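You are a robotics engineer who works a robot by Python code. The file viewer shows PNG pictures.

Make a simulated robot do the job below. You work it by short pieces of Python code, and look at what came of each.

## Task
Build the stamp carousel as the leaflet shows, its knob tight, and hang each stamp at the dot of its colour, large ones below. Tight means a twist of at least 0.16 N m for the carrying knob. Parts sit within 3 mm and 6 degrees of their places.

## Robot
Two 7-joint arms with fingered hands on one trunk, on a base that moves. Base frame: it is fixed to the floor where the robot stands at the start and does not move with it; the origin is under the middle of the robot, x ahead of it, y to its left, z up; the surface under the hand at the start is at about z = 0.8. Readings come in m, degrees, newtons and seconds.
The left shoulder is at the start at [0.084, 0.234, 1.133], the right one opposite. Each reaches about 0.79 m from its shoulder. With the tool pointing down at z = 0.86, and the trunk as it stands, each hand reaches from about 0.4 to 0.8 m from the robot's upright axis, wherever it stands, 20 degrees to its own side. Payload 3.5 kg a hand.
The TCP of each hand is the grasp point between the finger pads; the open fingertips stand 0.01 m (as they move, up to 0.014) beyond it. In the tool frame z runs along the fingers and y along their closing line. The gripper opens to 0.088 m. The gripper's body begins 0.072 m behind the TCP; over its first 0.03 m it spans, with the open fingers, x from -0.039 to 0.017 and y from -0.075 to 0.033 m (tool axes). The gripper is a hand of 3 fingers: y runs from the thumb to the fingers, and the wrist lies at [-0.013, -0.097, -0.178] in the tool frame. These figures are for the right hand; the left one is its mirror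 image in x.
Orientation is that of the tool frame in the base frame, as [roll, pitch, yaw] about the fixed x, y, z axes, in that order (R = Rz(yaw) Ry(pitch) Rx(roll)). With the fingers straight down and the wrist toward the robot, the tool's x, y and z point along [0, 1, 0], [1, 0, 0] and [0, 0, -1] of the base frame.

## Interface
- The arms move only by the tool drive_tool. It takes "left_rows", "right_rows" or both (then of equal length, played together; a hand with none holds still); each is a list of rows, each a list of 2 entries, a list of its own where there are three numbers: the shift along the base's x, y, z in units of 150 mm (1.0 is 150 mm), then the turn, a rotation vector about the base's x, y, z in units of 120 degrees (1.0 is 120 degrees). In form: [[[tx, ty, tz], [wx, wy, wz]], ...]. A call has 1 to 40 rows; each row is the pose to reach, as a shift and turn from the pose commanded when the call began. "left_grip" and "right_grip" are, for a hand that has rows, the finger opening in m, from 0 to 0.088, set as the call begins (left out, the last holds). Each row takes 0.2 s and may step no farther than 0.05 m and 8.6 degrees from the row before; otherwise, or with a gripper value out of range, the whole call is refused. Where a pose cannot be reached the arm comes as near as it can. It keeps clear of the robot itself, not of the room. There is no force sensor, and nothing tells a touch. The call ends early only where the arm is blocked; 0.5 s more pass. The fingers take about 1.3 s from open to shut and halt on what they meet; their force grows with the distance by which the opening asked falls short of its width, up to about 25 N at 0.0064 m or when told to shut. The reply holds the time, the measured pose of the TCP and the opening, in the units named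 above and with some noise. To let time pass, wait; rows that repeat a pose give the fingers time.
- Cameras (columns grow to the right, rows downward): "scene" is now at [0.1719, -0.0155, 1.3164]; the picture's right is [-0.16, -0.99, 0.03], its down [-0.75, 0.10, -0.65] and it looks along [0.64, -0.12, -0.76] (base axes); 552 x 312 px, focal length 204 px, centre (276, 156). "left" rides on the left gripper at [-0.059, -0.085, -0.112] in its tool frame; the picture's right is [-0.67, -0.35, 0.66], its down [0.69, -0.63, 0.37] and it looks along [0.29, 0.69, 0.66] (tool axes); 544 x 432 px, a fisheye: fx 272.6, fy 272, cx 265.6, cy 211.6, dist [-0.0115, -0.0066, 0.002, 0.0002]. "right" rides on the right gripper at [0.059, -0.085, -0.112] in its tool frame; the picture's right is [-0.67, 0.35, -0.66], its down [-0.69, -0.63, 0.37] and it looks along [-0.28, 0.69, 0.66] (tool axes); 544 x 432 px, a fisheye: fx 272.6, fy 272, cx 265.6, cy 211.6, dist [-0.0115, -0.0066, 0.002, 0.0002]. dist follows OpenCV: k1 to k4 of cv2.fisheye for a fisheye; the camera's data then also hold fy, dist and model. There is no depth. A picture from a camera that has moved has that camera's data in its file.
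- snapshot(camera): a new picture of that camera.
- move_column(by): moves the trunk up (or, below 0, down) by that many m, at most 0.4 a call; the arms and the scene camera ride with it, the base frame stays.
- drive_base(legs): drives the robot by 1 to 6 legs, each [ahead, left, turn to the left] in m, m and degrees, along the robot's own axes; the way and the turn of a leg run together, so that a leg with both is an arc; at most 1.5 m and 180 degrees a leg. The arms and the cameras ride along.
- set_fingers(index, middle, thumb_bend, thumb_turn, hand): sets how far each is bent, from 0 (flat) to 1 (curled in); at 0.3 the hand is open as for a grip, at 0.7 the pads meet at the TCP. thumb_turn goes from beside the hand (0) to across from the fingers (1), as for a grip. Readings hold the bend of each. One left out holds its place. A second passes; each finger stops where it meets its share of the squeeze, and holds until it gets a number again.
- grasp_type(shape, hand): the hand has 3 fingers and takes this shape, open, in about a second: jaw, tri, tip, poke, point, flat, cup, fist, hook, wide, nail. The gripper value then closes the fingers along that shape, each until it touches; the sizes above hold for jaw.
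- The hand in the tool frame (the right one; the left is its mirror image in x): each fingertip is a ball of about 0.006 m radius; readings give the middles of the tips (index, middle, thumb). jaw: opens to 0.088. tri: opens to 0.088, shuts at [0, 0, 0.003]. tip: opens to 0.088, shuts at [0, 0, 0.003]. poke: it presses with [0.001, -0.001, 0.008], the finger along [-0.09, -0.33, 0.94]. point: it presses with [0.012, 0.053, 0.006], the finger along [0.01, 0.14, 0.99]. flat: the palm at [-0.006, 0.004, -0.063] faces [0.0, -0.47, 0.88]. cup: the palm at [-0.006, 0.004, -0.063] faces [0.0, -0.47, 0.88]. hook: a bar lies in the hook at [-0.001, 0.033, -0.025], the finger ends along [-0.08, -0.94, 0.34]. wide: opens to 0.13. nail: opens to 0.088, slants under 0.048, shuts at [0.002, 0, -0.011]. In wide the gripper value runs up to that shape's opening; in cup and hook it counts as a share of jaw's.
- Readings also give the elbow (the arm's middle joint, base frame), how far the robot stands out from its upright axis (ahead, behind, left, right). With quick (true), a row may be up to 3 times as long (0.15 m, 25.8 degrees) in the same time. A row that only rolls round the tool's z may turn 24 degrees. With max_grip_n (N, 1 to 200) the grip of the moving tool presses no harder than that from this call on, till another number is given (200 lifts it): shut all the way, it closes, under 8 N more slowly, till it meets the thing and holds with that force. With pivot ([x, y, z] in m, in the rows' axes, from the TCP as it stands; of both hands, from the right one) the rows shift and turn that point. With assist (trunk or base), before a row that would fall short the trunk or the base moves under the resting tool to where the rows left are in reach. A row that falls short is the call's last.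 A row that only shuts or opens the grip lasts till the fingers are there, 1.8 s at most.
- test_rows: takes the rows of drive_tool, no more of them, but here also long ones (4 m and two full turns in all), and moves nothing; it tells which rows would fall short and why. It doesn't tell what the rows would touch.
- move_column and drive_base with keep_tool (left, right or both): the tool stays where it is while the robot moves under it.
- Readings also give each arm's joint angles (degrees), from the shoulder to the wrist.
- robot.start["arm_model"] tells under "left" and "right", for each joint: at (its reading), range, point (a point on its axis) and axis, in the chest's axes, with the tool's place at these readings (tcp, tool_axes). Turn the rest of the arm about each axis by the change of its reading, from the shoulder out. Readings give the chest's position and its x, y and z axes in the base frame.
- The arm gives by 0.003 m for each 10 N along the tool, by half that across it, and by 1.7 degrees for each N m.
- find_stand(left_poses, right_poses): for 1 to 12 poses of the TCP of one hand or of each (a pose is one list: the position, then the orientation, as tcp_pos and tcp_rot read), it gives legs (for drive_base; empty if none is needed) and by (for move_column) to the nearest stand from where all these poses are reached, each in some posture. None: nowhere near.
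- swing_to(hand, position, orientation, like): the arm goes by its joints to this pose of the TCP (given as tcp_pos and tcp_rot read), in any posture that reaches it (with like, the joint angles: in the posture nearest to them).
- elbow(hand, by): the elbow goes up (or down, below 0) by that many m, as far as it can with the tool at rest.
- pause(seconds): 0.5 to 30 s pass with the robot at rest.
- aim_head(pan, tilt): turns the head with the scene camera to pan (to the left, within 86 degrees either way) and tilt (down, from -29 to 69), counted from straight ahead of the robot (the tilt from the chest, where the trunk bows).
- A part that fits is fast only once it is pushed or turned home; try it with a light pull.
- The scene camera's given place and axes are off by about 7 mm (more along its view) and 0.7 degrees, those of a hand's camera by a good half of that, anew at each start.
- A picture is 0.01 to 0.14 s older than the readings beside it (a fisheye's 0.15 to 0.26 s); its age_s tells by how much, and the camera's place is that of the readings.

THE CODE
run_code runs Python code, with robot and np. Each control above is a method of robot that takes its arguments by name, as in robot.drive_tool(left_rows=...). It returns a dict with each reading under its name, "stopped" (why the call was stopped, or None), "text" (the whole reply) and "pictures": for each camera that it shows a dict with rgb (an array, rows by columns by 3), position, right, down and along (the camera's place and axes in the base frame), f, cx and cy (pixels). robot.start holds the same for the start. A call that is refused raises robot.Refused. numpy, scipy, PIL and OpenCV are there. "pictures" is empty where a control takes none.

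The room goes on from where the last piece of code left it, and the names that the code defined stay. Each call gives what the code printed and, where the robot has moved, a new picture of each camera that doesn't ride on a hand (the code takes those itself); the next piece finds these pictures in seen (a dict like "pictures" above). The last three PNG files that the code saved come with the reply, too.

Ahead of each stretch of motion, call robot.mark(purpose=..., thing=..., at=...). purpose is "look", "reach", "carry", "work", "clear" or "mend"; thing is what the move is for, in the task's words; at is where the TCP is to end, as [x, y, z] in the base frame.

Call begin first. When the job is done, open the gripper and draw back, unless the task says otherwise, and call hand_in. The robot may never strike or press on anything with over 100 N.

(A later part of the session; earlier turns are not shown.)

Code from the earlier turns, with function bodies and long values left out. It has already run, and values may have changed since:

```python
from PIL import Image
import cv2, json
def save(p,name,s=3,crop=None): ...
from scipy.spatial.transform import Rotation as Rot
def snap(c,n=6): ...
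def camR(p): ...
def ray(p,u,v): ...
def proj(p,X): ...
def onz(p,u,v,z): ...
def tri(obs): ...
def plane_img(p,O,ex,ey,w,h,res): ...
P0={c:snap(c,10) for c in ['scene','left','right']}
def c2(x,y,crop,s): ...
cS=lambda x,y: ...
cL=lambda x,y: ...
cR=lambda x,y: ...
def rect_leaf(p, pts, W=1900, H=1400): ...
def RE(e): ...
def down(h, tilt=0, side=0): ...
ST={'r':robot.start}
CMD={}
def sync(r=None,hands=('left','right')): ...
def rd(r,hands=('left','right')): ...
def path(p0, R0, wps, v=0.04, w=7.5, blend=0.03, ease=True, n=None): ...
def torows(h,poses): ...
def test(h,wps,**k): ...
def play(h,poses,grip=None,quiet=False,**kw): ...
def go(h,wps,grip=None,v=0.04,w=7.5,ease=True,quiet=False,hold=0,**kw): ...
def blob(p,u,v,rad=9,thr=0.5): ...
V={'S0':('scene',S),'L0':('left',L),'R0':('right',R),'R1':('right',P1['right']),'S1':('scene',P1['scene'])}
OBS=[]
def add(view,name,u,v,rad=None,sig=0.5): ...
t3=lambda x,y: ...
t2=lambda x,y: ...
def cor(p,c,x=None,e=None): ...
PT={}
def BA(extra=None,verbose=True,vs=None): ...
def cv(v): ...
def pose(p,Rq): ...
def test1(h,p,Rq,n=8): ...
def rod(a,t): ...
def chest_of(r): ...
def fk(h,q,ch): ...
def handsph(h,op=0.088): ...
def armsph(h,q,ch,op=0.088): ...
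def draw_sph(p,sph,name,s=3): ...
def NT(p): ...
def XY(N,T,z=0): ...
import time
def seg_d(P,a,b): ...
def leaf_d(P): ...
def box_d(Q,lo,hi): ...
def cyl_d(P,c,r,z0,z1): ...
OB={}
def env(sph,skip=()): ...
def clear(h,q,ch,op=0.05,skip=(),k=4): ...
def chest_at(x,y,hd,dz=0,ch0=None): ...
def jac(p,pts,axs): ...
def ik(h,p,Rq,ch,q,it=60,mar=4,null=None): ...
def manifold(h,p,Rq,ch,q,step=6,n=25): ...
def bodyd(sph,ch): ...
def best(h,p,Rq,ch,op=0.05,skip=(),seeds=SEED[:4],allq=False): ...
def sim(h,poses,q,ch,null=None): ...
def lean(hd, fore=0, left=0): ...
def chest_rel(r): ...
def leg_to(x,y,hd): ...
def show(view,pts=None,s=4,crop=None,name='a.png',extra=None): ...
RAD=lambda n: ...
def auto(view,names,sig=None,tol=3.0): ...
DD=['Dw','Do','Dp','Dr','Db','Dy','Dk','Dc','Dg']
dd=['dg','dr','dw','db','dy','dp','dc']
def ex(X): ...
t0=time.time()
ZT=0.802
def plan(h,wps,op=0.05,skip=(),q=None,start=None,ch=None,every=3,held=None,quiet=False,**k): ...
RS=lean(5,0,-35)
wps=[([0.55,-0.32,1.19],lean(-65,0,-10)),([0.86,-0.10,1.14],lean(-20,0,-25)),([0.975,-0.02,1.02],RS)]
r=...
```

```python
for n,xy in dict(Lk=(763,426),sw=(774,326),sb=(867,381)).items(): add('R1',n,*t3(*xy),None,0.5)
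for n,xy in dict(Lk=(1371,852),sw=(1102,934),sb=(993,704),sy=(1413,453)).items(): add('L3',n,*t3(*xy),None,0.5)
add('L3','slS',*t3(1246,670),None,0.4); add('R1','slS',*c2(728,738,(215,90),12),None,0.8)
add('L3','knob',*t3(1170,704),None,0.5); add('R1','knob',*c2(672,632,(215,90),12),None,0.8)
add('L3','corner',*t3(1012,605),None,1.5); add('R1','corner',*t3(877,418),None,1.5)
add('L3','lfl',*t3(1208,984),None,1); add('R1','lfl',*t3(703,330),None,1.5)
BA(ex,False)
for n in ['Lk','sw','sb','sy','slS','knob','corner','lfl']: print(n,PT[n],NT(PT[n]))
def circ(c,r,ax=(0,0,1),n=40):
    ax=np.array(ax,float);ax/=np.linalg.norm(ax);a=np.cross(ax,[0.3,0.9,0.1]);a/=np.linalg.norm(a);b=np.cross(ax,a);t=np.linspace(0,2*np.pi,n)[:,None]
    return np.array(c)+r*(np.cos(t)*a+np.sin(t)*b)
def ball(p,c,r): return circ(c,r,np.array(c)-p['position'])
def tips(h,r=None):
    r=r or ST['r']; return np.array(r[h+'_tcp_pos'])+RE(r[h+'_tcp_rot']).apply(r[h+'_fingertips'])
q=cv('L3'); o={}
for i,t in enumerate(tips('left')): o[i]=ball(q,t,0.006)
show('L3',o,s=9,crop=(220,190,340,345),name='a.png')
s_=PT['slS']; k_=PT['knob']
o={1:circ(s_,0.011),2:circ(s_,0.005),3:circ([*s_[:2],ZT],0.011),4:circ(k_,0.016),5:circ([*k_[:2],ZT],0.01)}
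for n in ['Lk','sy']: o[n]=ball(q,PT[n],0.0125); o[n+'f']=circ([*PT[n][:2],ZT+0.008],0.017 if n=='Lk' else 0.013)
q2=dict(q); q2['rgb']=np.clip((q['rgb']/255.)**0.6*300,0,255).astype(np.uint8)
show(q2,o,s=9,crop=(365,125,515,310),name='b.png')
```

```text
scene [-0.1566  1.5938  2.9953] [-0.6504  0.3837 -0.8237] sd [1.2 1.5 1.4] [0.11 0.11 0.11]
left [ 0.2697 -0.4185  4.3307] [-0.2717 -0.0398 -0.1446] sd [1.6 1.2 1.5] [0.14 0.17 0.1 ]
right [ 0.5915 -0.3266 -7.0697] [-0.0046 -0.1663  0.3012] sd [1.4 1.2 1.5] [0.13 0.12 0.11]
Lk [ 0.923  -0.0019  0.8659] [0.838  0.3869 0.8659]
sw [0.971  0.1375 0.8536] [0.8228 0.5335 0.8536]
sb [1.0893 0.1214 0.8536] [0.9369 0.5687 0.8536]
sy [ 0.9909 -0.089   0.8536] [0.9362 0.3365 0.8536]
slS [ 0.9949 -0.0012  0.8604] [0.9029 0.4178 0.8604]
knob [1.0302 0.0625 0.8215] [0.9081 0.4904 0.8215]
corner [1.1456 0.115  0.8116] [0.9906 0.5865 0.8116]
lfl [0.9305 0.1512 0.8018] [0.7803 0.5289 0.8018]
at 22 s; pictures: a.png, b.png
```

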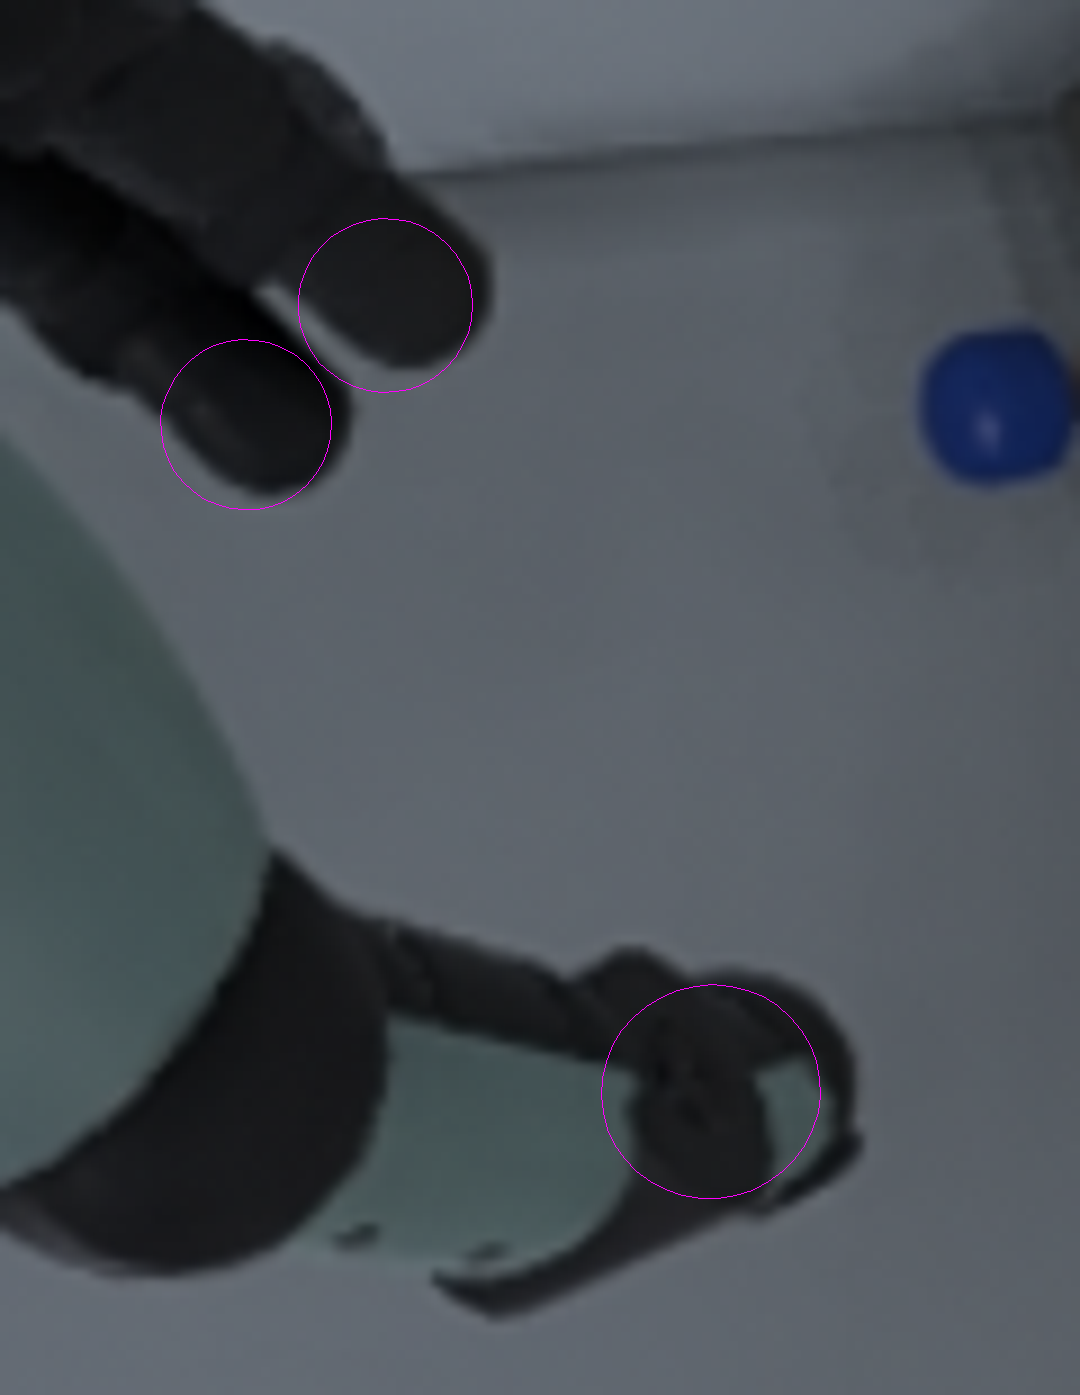

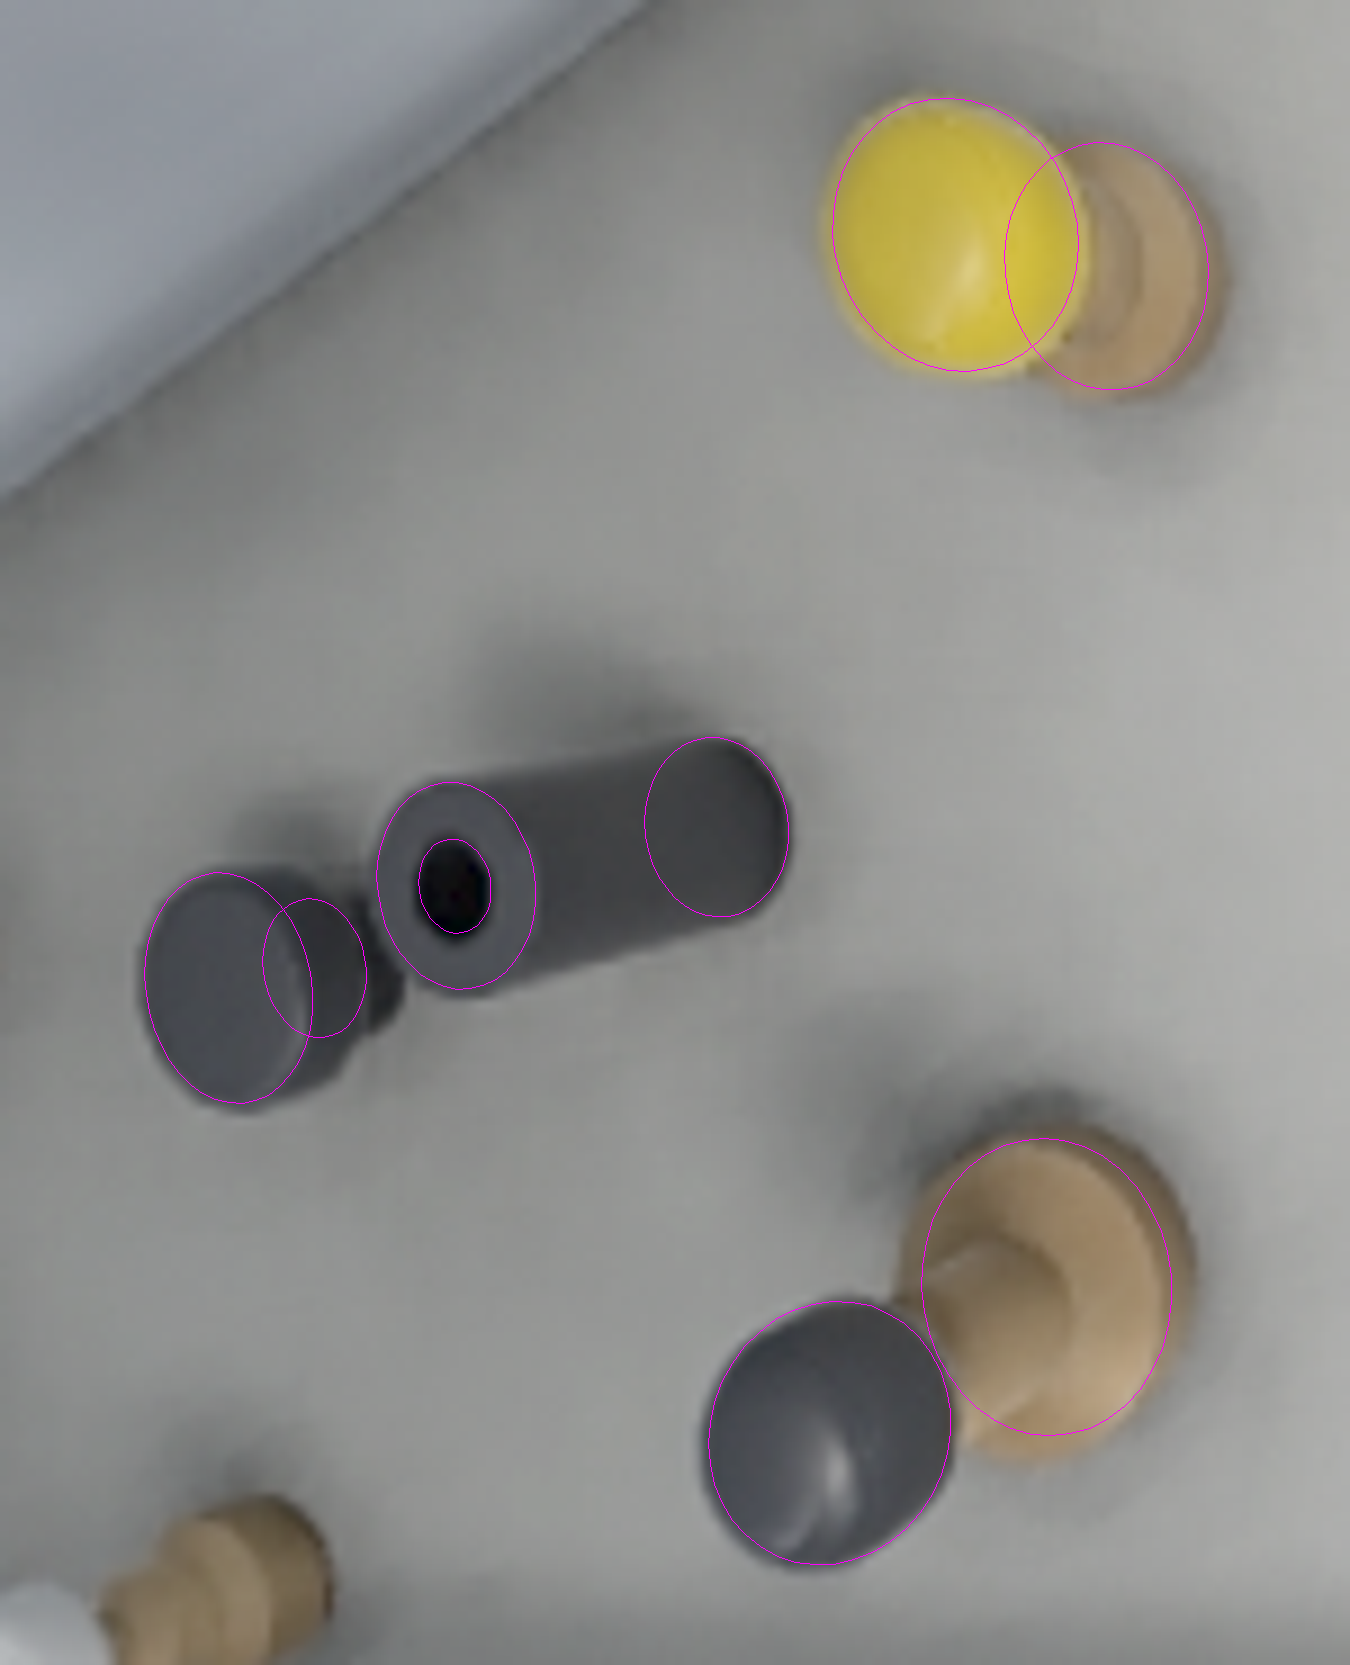

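```python
ZT=0.800
for n in ['Lk','sw','sb','sy','slS','knob']: OB[n]=(PT[n][:2].copy(),)+OB[n][1:]
OB['post']=(PT['pt'][:2].copy(),.005,.8,1.046); OB['base']=(PT['pt'][:2].copy(),.08,.8,.813)
def meas(h,n=4):
    rs=[robot.snapshot(camera=h) for i in range(n)]
    return np.mean([r[h+'_tcp_pos'] for r in rs],0),Rot.concatenate([RE(r[h+'_tcp_rot']) for r in rs]).mean()
G=np.array([*PT['slS'][:2],0.836])-RS.apply([0.001,0,0.003])
print(G)
plan('left',[(G+[0,0,0.06],RS),(G,RS)],skip=('slS',))
r=go('left',[(G+[-0.003,-0.004,0.10],RS),(G+[0,-0.001,0.045],RS)],v=0.035)
V['L4']=('left',snap('left',6)); show('L4',s=3)
print(robot.snapshot(camera='left').keys())
```

```text
[ 0.9951 -0.0037  0.8379]
0 [ 0.977 -0.018  1.006]  [  72  114 -123   86   97  -85  110] elbz 1.35 [(47, 'back', 6), (118, 'Lk', 2)] arm (69, 'back', 13) body 326
3 [ 0.984 -0.013  0.964]  [  67  107 -129   81   97  -74  110] elbz 1.34 [(43, 'back', 6), (77, 'Lk', 2)] arm (65, 'back', 13) body 328
6 [ 0.991 -0.007  0.923]  [  61   98 -132   75   99  -63  109] elbz 1.31 [(39, 'Lk', 2), (39, 'back', 6)] arm (61, 'back', 13) body 329
9 [ 0.995 -0.004  0.881]  [  53   90 -132   68  103  -56  107] elbz 1.27 [(17, 'Lk', 2), (37, 'back', 6)] arm (59, 'back', 13) body 327
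12 [ 0.995 -0.004  0.838]  [  45   82 -131   59  108  -52  105] elbz 1.23 [(17, 'Lk', 5), (26, 'table', 0)] arm (36, 'sy', 13) body 320
left t 23.3 [0.9951, -0.0034, 0.8832] [-179.8, -34.9, 94.9] open 0.0501 J [49.3, 92.3, -125.6, 69.1, 100.6, -58.0, 107.7] elb [0.768, -0.0124, 1.2772]
  err mm [-0.   1.3  0.3] deg 0.19
dict_keys(['stopped', 'text', 'taken', 'pictures'])
at 23 s; pictures: scene, a.png
```

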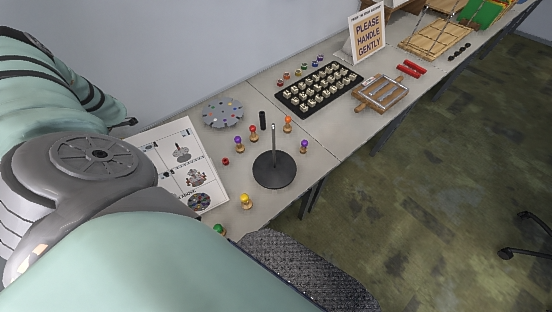

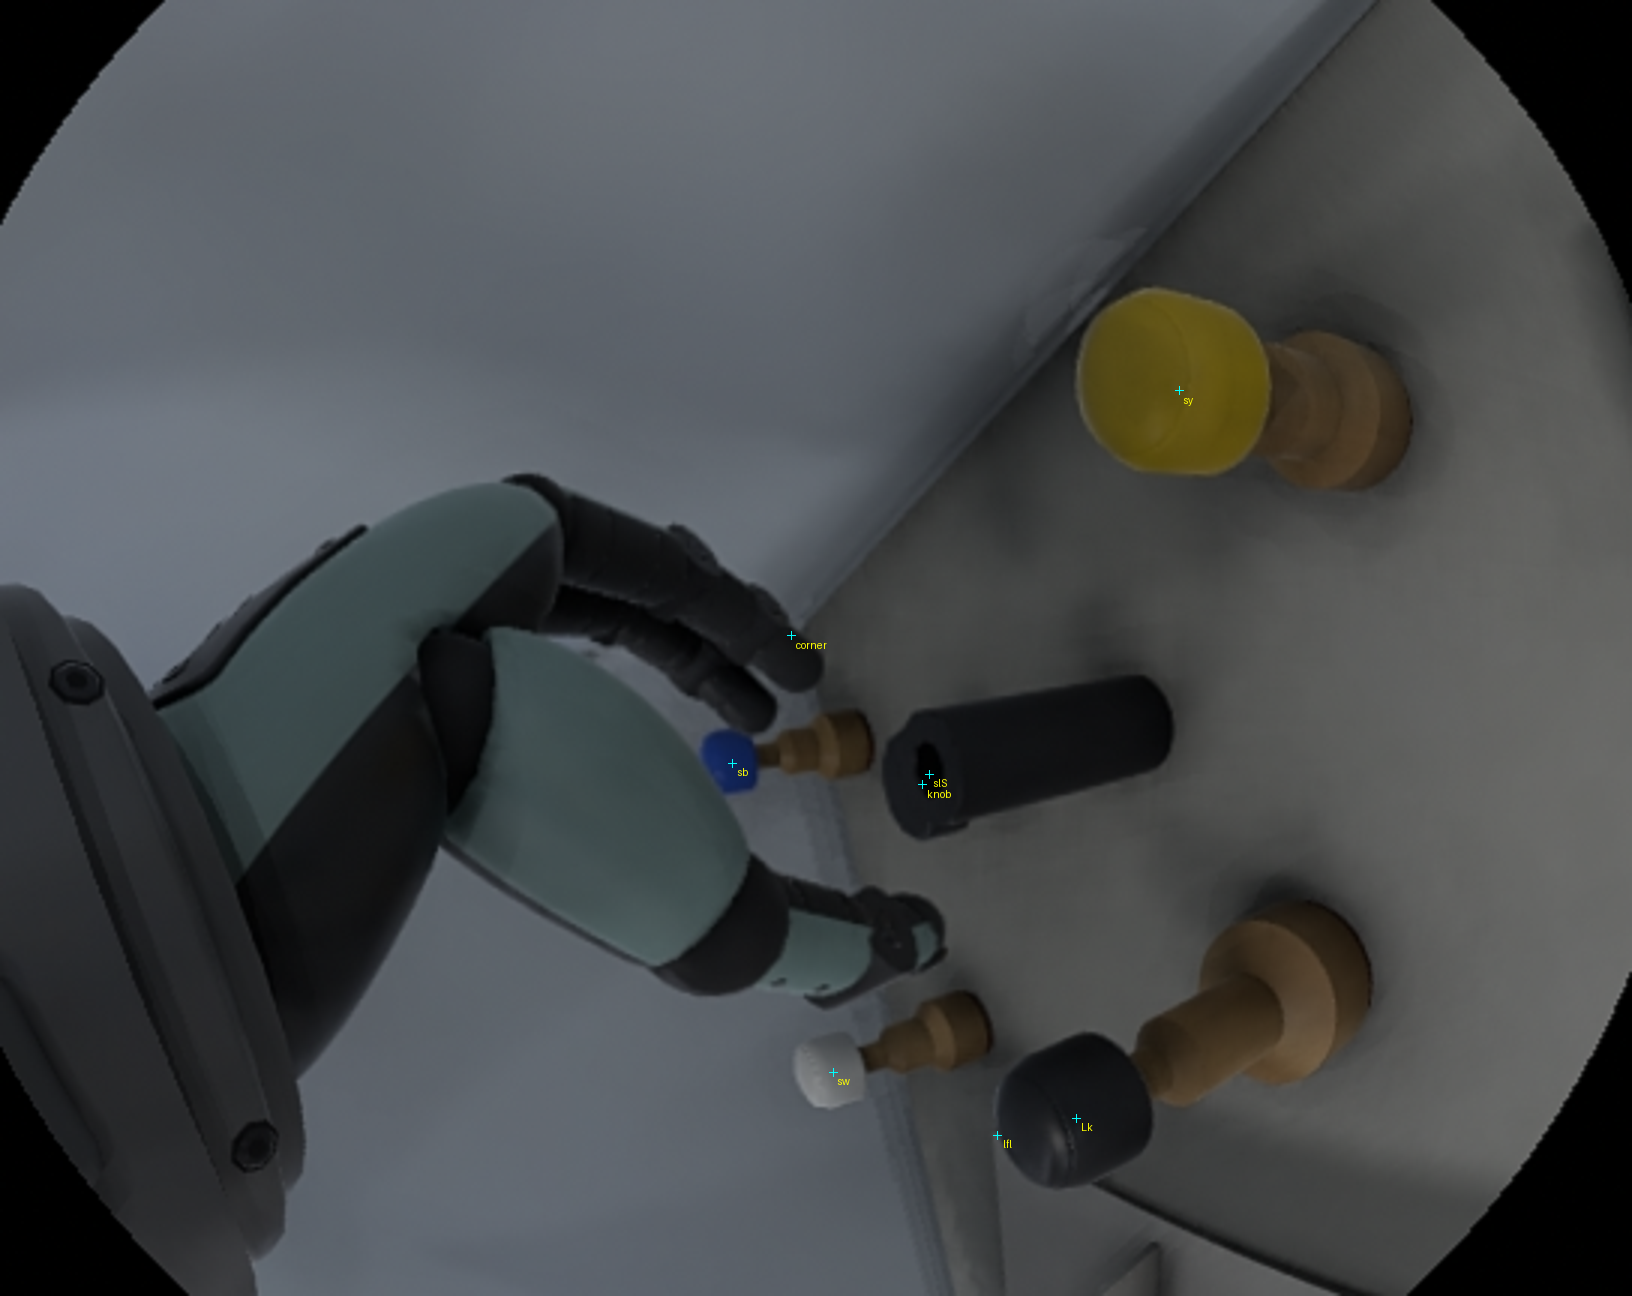

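```python
for n,xy in dict(Lk=(1074,1110),sw=(829,1071),sb=(729,761),sy=(1175,381)).items(): add('L4',n,*t3(*xy),None,0.6)
add('L4','slS',*t3(930,767),None,0.4)
OBS[:]=[o for o in OBS if o[1] not in('corner',) and o[:2]!=('R1','knob')]; PT.pop('corner')
add('L4','knob',*t3(912,787),None,1.2); add('R1','knob',*c2(672,632,(215,90),12),None,1.5)
BA(ex,False)
for n in ['Lk','sw','sb','sy','slS','knob']: print(n,PT[n],NT(PT[n]))
def bright(q,g=0.6,k=320):
    q2=dict(q); q2['rgb']=np.clip((q['rgb']/255.)**g*k,0,255).astype(np.uint8); return q2
def side_img(p,c,z0,z1,w=0.03,res=0.0001,grid=0.005):
    d=np.array([*c[:2],0])-p['position']; d[2]=0; d/=np.linalg.norm(d); e=np.array([d[1],-d[0],0])
    im=plane_img(p,np.array([*c[:2],z1])-e*w,e,[0,0,-1],2*w,z1-z0,res).copy()
    for z in np.arange(np.ceil(z0/grid)*grid,z1,grid):
        y=int((z1-z)/res); cv2.line(im,(0,y),(25,y),(255,255,0),1); cv2.putText(im,'%.3f'%z,(26,y+4),0,0.4,(255,255,0))
    for x in np.arange(-w,w,grid):
        xx=int(round((x+w)/res)); cv2.line(im,(xx,0),(xx,im.shape[0]),(0,255,255) if abs(x)<1e-6 else (70,120,120),1)
    return im
q=bright(cv('L4'))
Image.fromarray(np.hstack([side_img(q,PT[n],0.785,0.895,0.025,0.00012) for n in ['Lk','sw','sb','slS']])).save('a.png')
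```

```text
scene [-0.2466  1.6673  2.9094] [-0.6457  0.4012 -0.8059] sd [1.2 1.5 1.4] [0.11 0.11 0.1 ]
left [0.6589 0.109  4.239 ] [-0.204  -0.0658 -0.1619] sd [1.4 1.2 1.4] [0.12 0.13 0.09]
right [ 0.5257 -0.1081 -7.3861] [-0.0059 -0.1509  0.3293] sd [1.4 1.2 1.4] [0.13 0.12 0.11]
Lk [ 0.9234 -0.002   0.8657] [0.8384 0.3869 0.8657]
sw [0.9709 0.1366 0.8543] [0.8231 0.5326 0.8543]
sb [1.0889 0.1205 0.8543] [0.9369 0.5678 0.8543]
sy [ 0.9906 -0.0896  0.8542] [0.9362 0.3358 0.8542]
slS [ 0.9957 -0.0006  0.8589] [0.9033 0.4186 0.8589]
knob [1.027  0.0575 0.8277] [0.9073 0.4845 0.8277]
at 23 s; pictures: a.png
```

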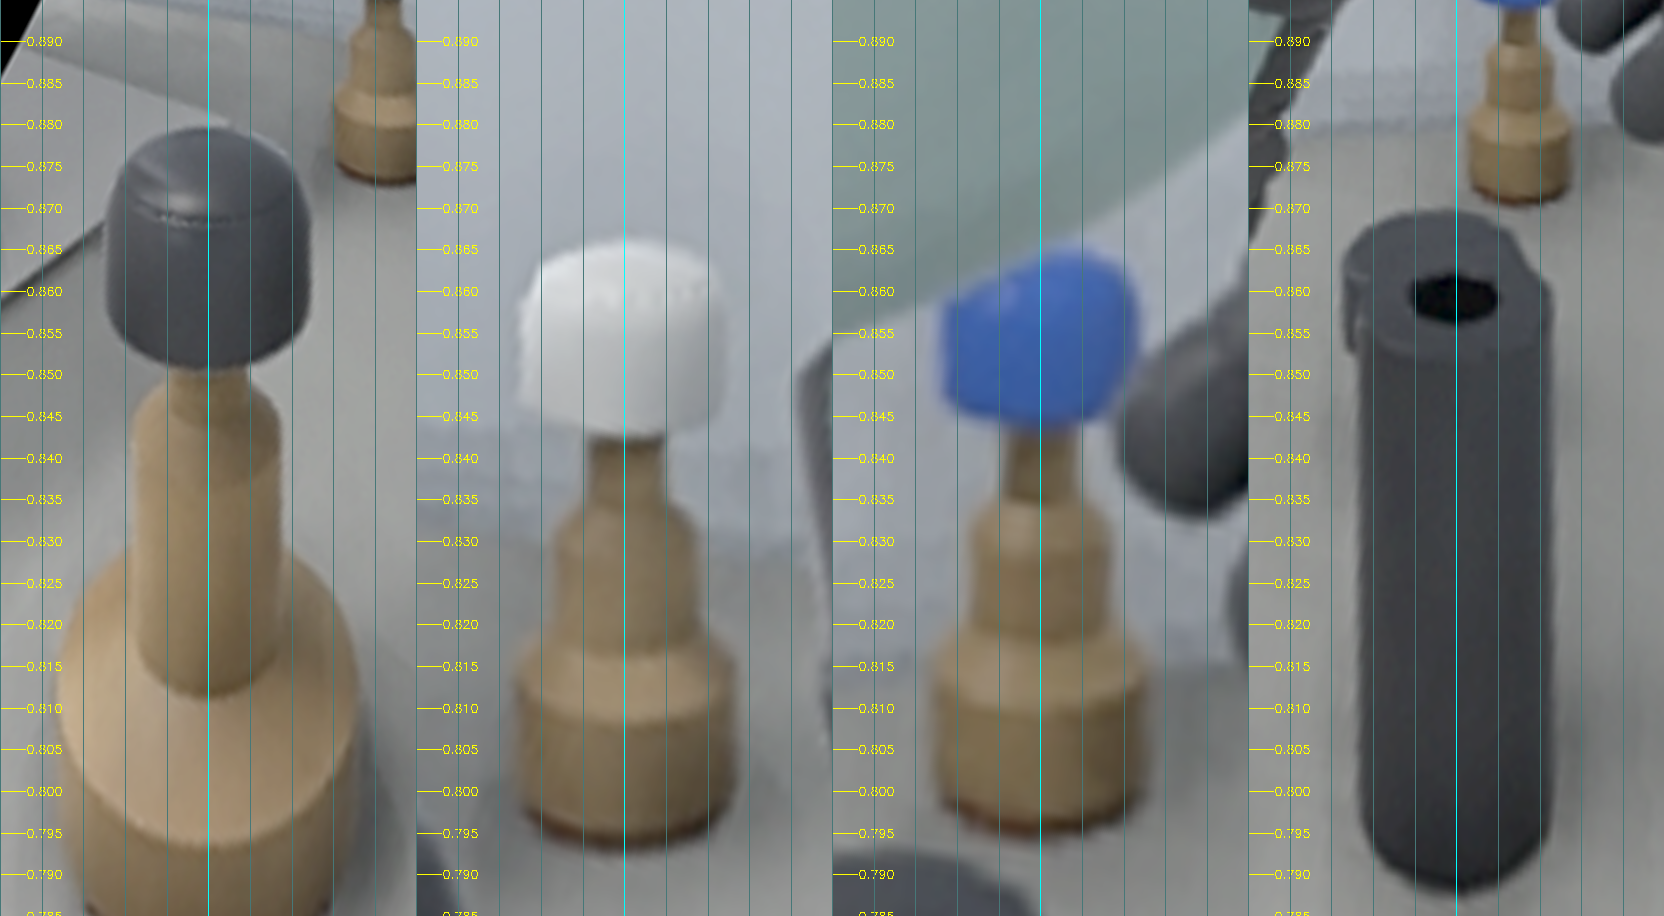

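```python
def terr(h):
    r=ST['r']; return np.array(r[h+'_tcp_pos'])-CMD[h][0]
G=np.array([*PT['slS'][:2],0.835])-RS.apply([0.001,0,0.003])
r=go('left',[(G-terr('left')*[1,1,0],RS)],v=0.02)
print(np.array(r['left_tcp_pos'])-G)
r=play('left',[CMD['left']],grip=0.0,max_grip_n=12)
print(r['left_bend'],r['left_fingertips'])
V['L5']=('left',snap('left',4)); 
o={1:circ(PT['slS'],0.0117),2:circ(PT['slS'],0.0053),3:circ([*PT['slS'][:2],0.799],0.0117)}
show(bright(cv('L5')),o,s=7,crop=(200,150,420,340))
```

```text
left t 24.5 [0.995, -0.0023, 0.8387] [-179.8, -34.9, 94.9] open 0.0501 J [41.6, 83.5, -124.0, 59.7, 104.9, -53.4, 105.5] elb [0.759, -0.0248, 1.2304]
  err mm [-0.9  2.1  1.8] deg 0.19
[-0.0009  0.0008  0.0018]
left t 26.2 [0.9951, -0.0023, 0.8389] [-179.9, -34.9, 94.9] open 0.0147 J [41.6, 83.5, -124.0, 59.7, 104.8, -53.4, 105.5] elb [0.7589, -0.0239, 1.2307]
  err mm [-0.8  2.1  2. ] deg 0.14
[0.64, 0.64, 0.61, 1.0] [[-0.0048, 0.0115, 0.0037], [0.0093, 0.0122, 0.0032], [0.0002, -0.0182, 0.0026]]
at 26 s; pictures: scene, a.png
```

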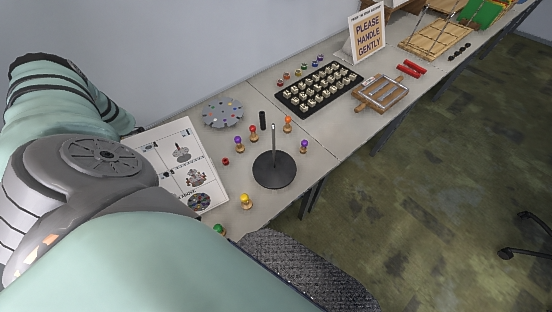

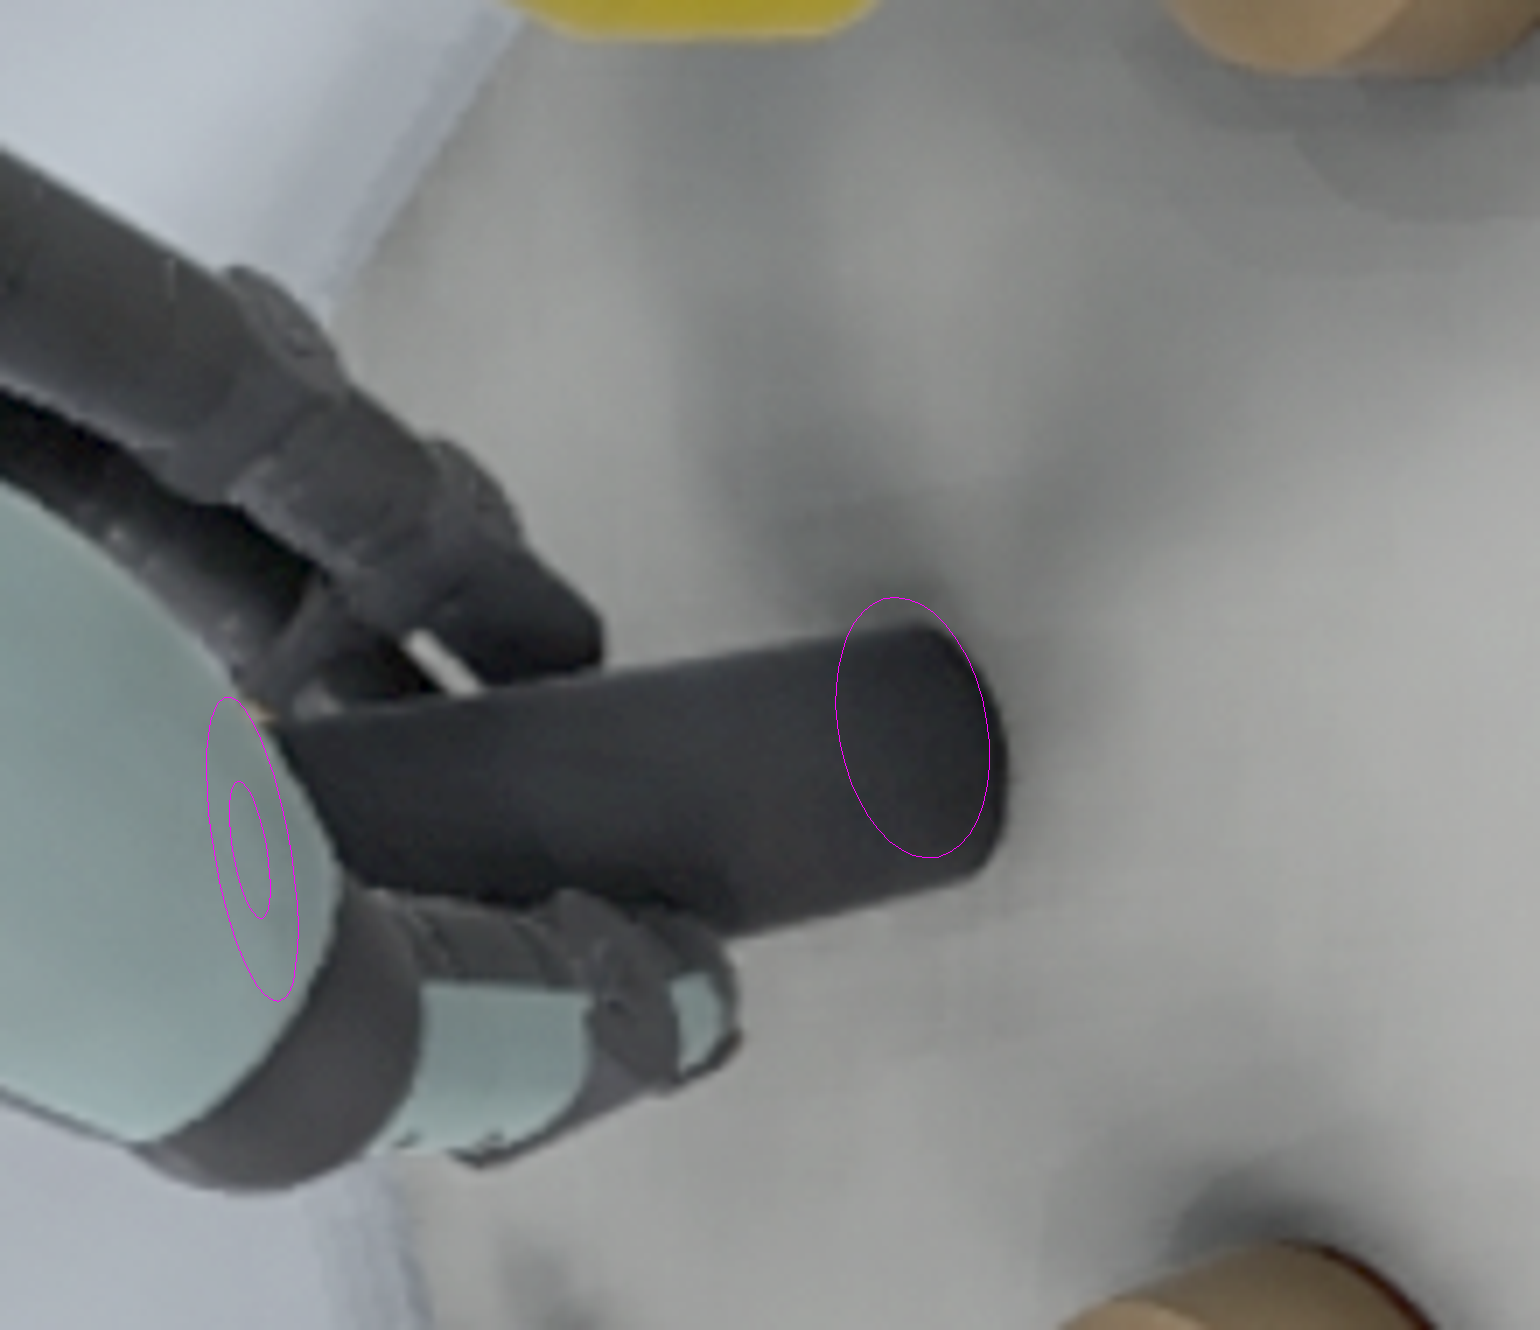

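```python
POST=PT['pt'][:2].copy()
def held_cyl(h,c,z0,z1,r,n=4):
    p,Rq=CMD[h]; return np.array([[*Rq.inv().apply(np.array([c[0],c[1],z])-p),r] for z in np.linspace(z0+r,z1-r,n)])
HS=held_cyl('left',PT['slS'],0.799,0.859,0.012)
for hd in (-60,-80):
    RP=lean(hd,0,-35); p0=CMD['left'][0]
    wps=[(p0+[0,0,0.05],RS),([0.975,-0.02,1.02],RS),([0.86,-0.10,1.16],lean(-15,0,-35)),([0.60,-0.24,1.16],lean(hd+15,0,-35)),([*POST,1.11],RP),([*POST,0.85],RP)]
    print(hd); q,w_,f_=plan('left',wps,op=0.02,skip=('slS','base','post'),held=HS,every=6)
```

```text
-60
0 [ 0.996 -0.004  0.852]  [  44   86 -124   62  104  -55  106] elbz 1.24 [(14, 'table', 32), (27, 'Lk', 5)] arm (48, 'sy', 13) body 326
6 [ 0.988 -0.011  0.94 ]  [  58  102 -124   78   98  -69  110] elbz 1.32 [(43, 'back', 9), (46, 'Lk', 32)] arm (63, 'back', 13) body 330
12 [ 0.971 -0.023  1.025]  [  68  117 -115   89   98  -89  111] elbz 1.36 [(54, 'back', 9), (112, 'Lk', 32)] arm (74, 'back', 13) body 323
18 [ 0.919 -0.059  1.088]  [  74  124 -104  105  100 -108  115] elbz 1.37 [(91, 'back', 9), (133, 'wall', 24)] arm (114, 'back', 13) body 315
24 [ 0.868 -0.095  1.151]  [  77  126  -91  115  110 -126  119] elbz 1.38 [(126, 'back', 6), (127, 'wall', 24)] arm (127, 'wall', 24) body 312
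30 [ 0.793 -0.136  1.16 ]  [  76  119  -82  124  121 -139  134] elbz 1.38 [(104, 'leaf', 32), (159, 'wall', 24)] arm (139, 'leaf', 17) body 279
36 [ 0.715 -0.178  1.16 ]  [  78  107  -77  128  139 -158  155] elbz 1.36 [(75, 'leaf', 32), (220, 'wall', 24)] arm (158, 'leaf', 13) body 230
42 [ 0.637 -0.22   1.16 ]  [  96   91  -92  128  147 -163  166] elbz 1.37 [(74, 'leaf', 32), (246, 'Lp', 32)] arm (180, 'leaf', 13) body 196
48 [ 0.556 -0.243  1.145]  [  99   76  -94  126  148 -161  171] elbz 1.37 [(122, 'leaf', 32), (230, 'Lp', 32)] arm (215, 'leaf', 13) body 168
54 [ 0.471 -0.25   1.117]  [ 101   59  -97  123  143 -152  171] elbz 1.37 [(187, 'leaf', 32), (228, 'Lp', 32)] arm (237, 'leaf', 23) body 148
60 [ 0.451 -0.251  1.043]  [  92   51  -99  120  130 -147  171] elbz 1.32 [(180, 'Lp', 32), (182, 'Lr', 32)] arm (200, 'leaf', 23) body 152
66 [ 0.451 -0.251  0.954]  [  77   45  -98  112  115 -145  170] elbz 1.24 [(116, 'table', 32), (126, 'sp', 32)] arm (131, 'leaf', 24) body 155
72 [ 0.451 -0.251  0.865]  [  62   39  -94  100   98 -141  162] elbz 1.16 [(27, 'table', 32), (63, 'leaf', 24)] arm (63, 'leaf', 24) body 151
73 [ 0.451 -0.251  0.85 ]  [  60   37  -93   97   94 -139  160] elbz 1.14 [(12, 'table', 32), (56, 'leaf', 24)] arm (56, 'leaf', 24) body 150
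-80
0 [ 0.996 -0.004  0.852]  [  44   86 -124   62  104  -55  106] elbz 1.24 [(14, 'table', 32), (27, 'Lk', 5)] arm (48, 'sy', 13) body 326
6 [ 0.988 -0.011  0.94 ]  [  58  102 -124   78   98  -69  110] elbz 1.32 [(43, 'back', 9), (46, 'Lk', 32)] arm (63, 'back', 13) body 330
12 [ 0.971 -0.023  1.025]  [  68  117 -115   89   98  -89  111] elbz 1.36 [(54, 'back', 9), (112, 'Lk', 32)] arm (74, 'back', 13) body 323
18 [ 0.919 -0.059  1.088]  [  74  124 -104  105  100 -108  115] elbz 1.37 [(91, 'back', 9), (133, 'wall', 24)] arm (114, 'back', 13) body 315
24 [ 0.868 -0.095  1.151]  [  77  126  -91  115  110 -126  119] elbz 1.38 [(126, 'back', 6), (127, 'wall', 24)] arm (127, 'wall', 24) body 312
30 [ 0.793 -0.136  1.16 ]  [  78  121  -84  127  115 -134  127] elbz 1.38 [(104, 'leaf', 32), (150, 'wall', 24)] arm (136, 'leaf', 17) body 272
36 [ 0.715 -0.178  1.16 ]  [  80  111  -79  134  121 -142  135] elbz 1.37 [(75, 'leaf', 32), (201, 'wall', 24)] arm (156, 'leaf', 13) body 211
42 [ 0.637 -0.22   1.16 ]  [  84   97  -78  136  125 -149  140] elbz 1.36 [(75, 'leaf', 32), (246, 'Lp', 32)] arm (176, 'leaf', 13) body 166
48 [ 0.556 -0.243  1.145]  [  89   81  -82  136  128 -152  148] elbz 1.35 [(122, 'leaf', 32), (230, 'Lp', 32)] arm (210, 'leaf', 13) body 133
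54 [ 0.471 -0.25   1.117]  [  93   64  -88  134  128 -153  156] elbz 1.34 [(187, 'leaf', 32), (228, 'Lp', 32)] arm (213, 'leaf', 23) body 116
60 [ 0.451 -0.251  1.043]  [  82   55  -90  130  117 -153  160] elbz 1.28 [(160, 'leaf', 24), (179, 'Lp', 32)] arm (160, 'leaf', 24) body 118
66 [ 0.451 -0.251  0.954]  [  65   49  -88  122   98 -152  155] elbz 1.19 [(75, 'leaf', 24), (116, 'table', 32)] arm (75, 'leaf', 24) body 120
72 [ 0.451 -0.251  0.865]  [  52   43  -87  109   74 -139  142] elbz 1.13 [(19, 'leaf', 24), (27, 'table', 32)] arm (19, 'leaf', 24) body 119
73 [ 0.451 -0.251  0.85 ]  [  51   42  -88  107   71 -136  140] elbz 1.12 [(12, 'table', 32), (16, 'leaf', 24)] arm (16, 'leaf', 24) body 119
at 26 s; pictures: none, as the robot has not moved
```

```python
def toolcam(h):
    # camera in the tool frame, corrected
    r=robot.start; p=P0[h]; q=cor(p,h); Rq=RE(r[h+'_tcp_rot']); t=np.array(r[h+'_tcp_pos'])
    o=dict(q); o['position']=Rq.inv().apply(q['position']-t)
    for k in ['right','down','along']: o[k]=Rq.inv().apply(q[k])
    return o
tc=toolcam('left'); ims=[]
for v in ['L0','L3','L5']:
    o=dict(tc); o['rgb']=bright(V[v][1])['rgb']; res=0.00025
    im=plane_img(o,[-0.007,-0.07,-0.1],[0,1,0],[0,0,1],0.145,0.125,res).copy()
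    for k in range(15): cv2.line(im,(int(k*.01/res),0),(int(k*.01/res),500),(255,255,0) if k==7 else (110,110,60),1)
    for k in range(13): cv2.line(im,(0,int(k*.01/res)),(600,int(k*.01/res)),(255,255,0) if k==10 else (110,110,60),1)
    ims.append(im)
Image.fromarray(np.hstack(ims)).save('a.png')
ch=chest_of(ST['r'])
for hd in (-70,-85,-100,-115,-130):
    RP=lean(hd,0,-35)
    for z in (1.11,0.85):
        res=best('left',[*POST,z],RP,ch,op=0.02,skip=('post','base'),seeds=[[90,60,-90,130,125,-150,150],[60,45,-90,105,85,-140,145]],allq=True)
        print(hd,z,[(int(c*1000),np.round(q).astype(int).tolist()) for c,q in res[:1]+res[-1:]])
```

```text
-70 1.11 [(151, [96, 57, -91, 127, 138, -156, 168]), (129, [140, 35, -143, 126, 114, -80, 131])]
-70 0.85 [(90, [88, 26, -132, 101, 90, -98, 154]), (9, [40, 37, -71, 102, 76, -153, 145])]
-85 1.11 [(126, [87, 61, -81, 135, 129, -160, 157]), (109, [141, 39, -143, 134, 98, -78, 130])]
-85 0.85 [(90, [81, 34, -125, 108, 75, -107, 149]), (0, [39, 42, -75, 109, 58, -136, 125])]
-100 1.11 []
-100 0.85 [(87, [89, 28, -140, 114, 62, -96, 150]), (-7, [34, 46, -73, 115, 38, -120, 103])]
-115 1.11 []
-115 0.85 [(60, [85, 36, -139, 118, 44, -97, 140]), (-12, [29, 51, -71, 119, 23, -101, 83])]
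-130 1.11 []
-130 0.85 [(26, [81, 44, -138, 120, 24, -90, 126]), (-12, [26, 57, -70, 121, 13, -81, 67])]
at 26 s; pictures: a.png
```

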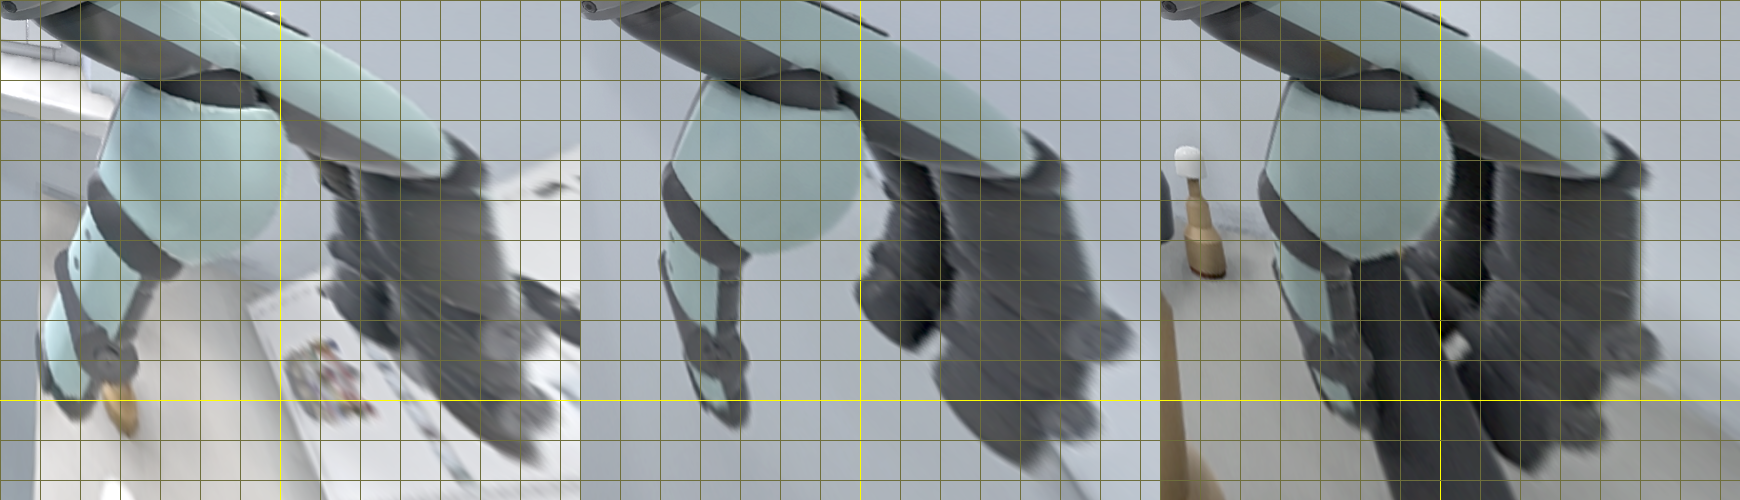

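```python
RP=lean(-78,0,-35); p0=CMD['left'][0]
wps=[(p0+[0,0,0.04],RS,0.025),([0.975,-0.02,1.02],RS),([0.86,-0.11,1.15],lean(-18,0,-35)),([0.60,-0.25,1.15],lean(-65,0,-35)),([*POST,1.115],RP)]
r=test('left',wps)
if 'every row is in reach' in r['text']:
    robot.mark(purpose='carry',thing='short sleeve',at=[*map(float,POST),0.85])
    r=go('left',wps)
    V['L6']=('left',snap('left',6)); V['S6']=('scene',snap('scene',6))
    show(bright(cv('L6'),0.8,290),s=3); show('S6',{},s=8,crop=(190,20,370,200),name='b.png')
    print(r['left_fingertips'])
```

```text
every row is in reach
left fingertips at the last pose, as now bent (base frame): [[0.452, -0.262, 1.111], [0.462, -0.259, 1.119], [0.449, -0.231, 1.114]]
left t 31.8 [0.4509, -0.2504, 1.1159] [-179.9, -34.9, 12.1] open 0.0138 J [106.4, 59.8, -101.3, 132.9, 120.9, -135.4, 149.3] elb [0.6048, -0.169, 1.3899]
  err mm [-0.2  0.8  0.9] deg 0.2
[[-0.0037, 0.0124, 0.0042], [0.0094, 0.0114, 0.0029], [-0.0006, -0.0163, 0.0026]]
at 32 s; pictures: scene, a.png, b.png
```

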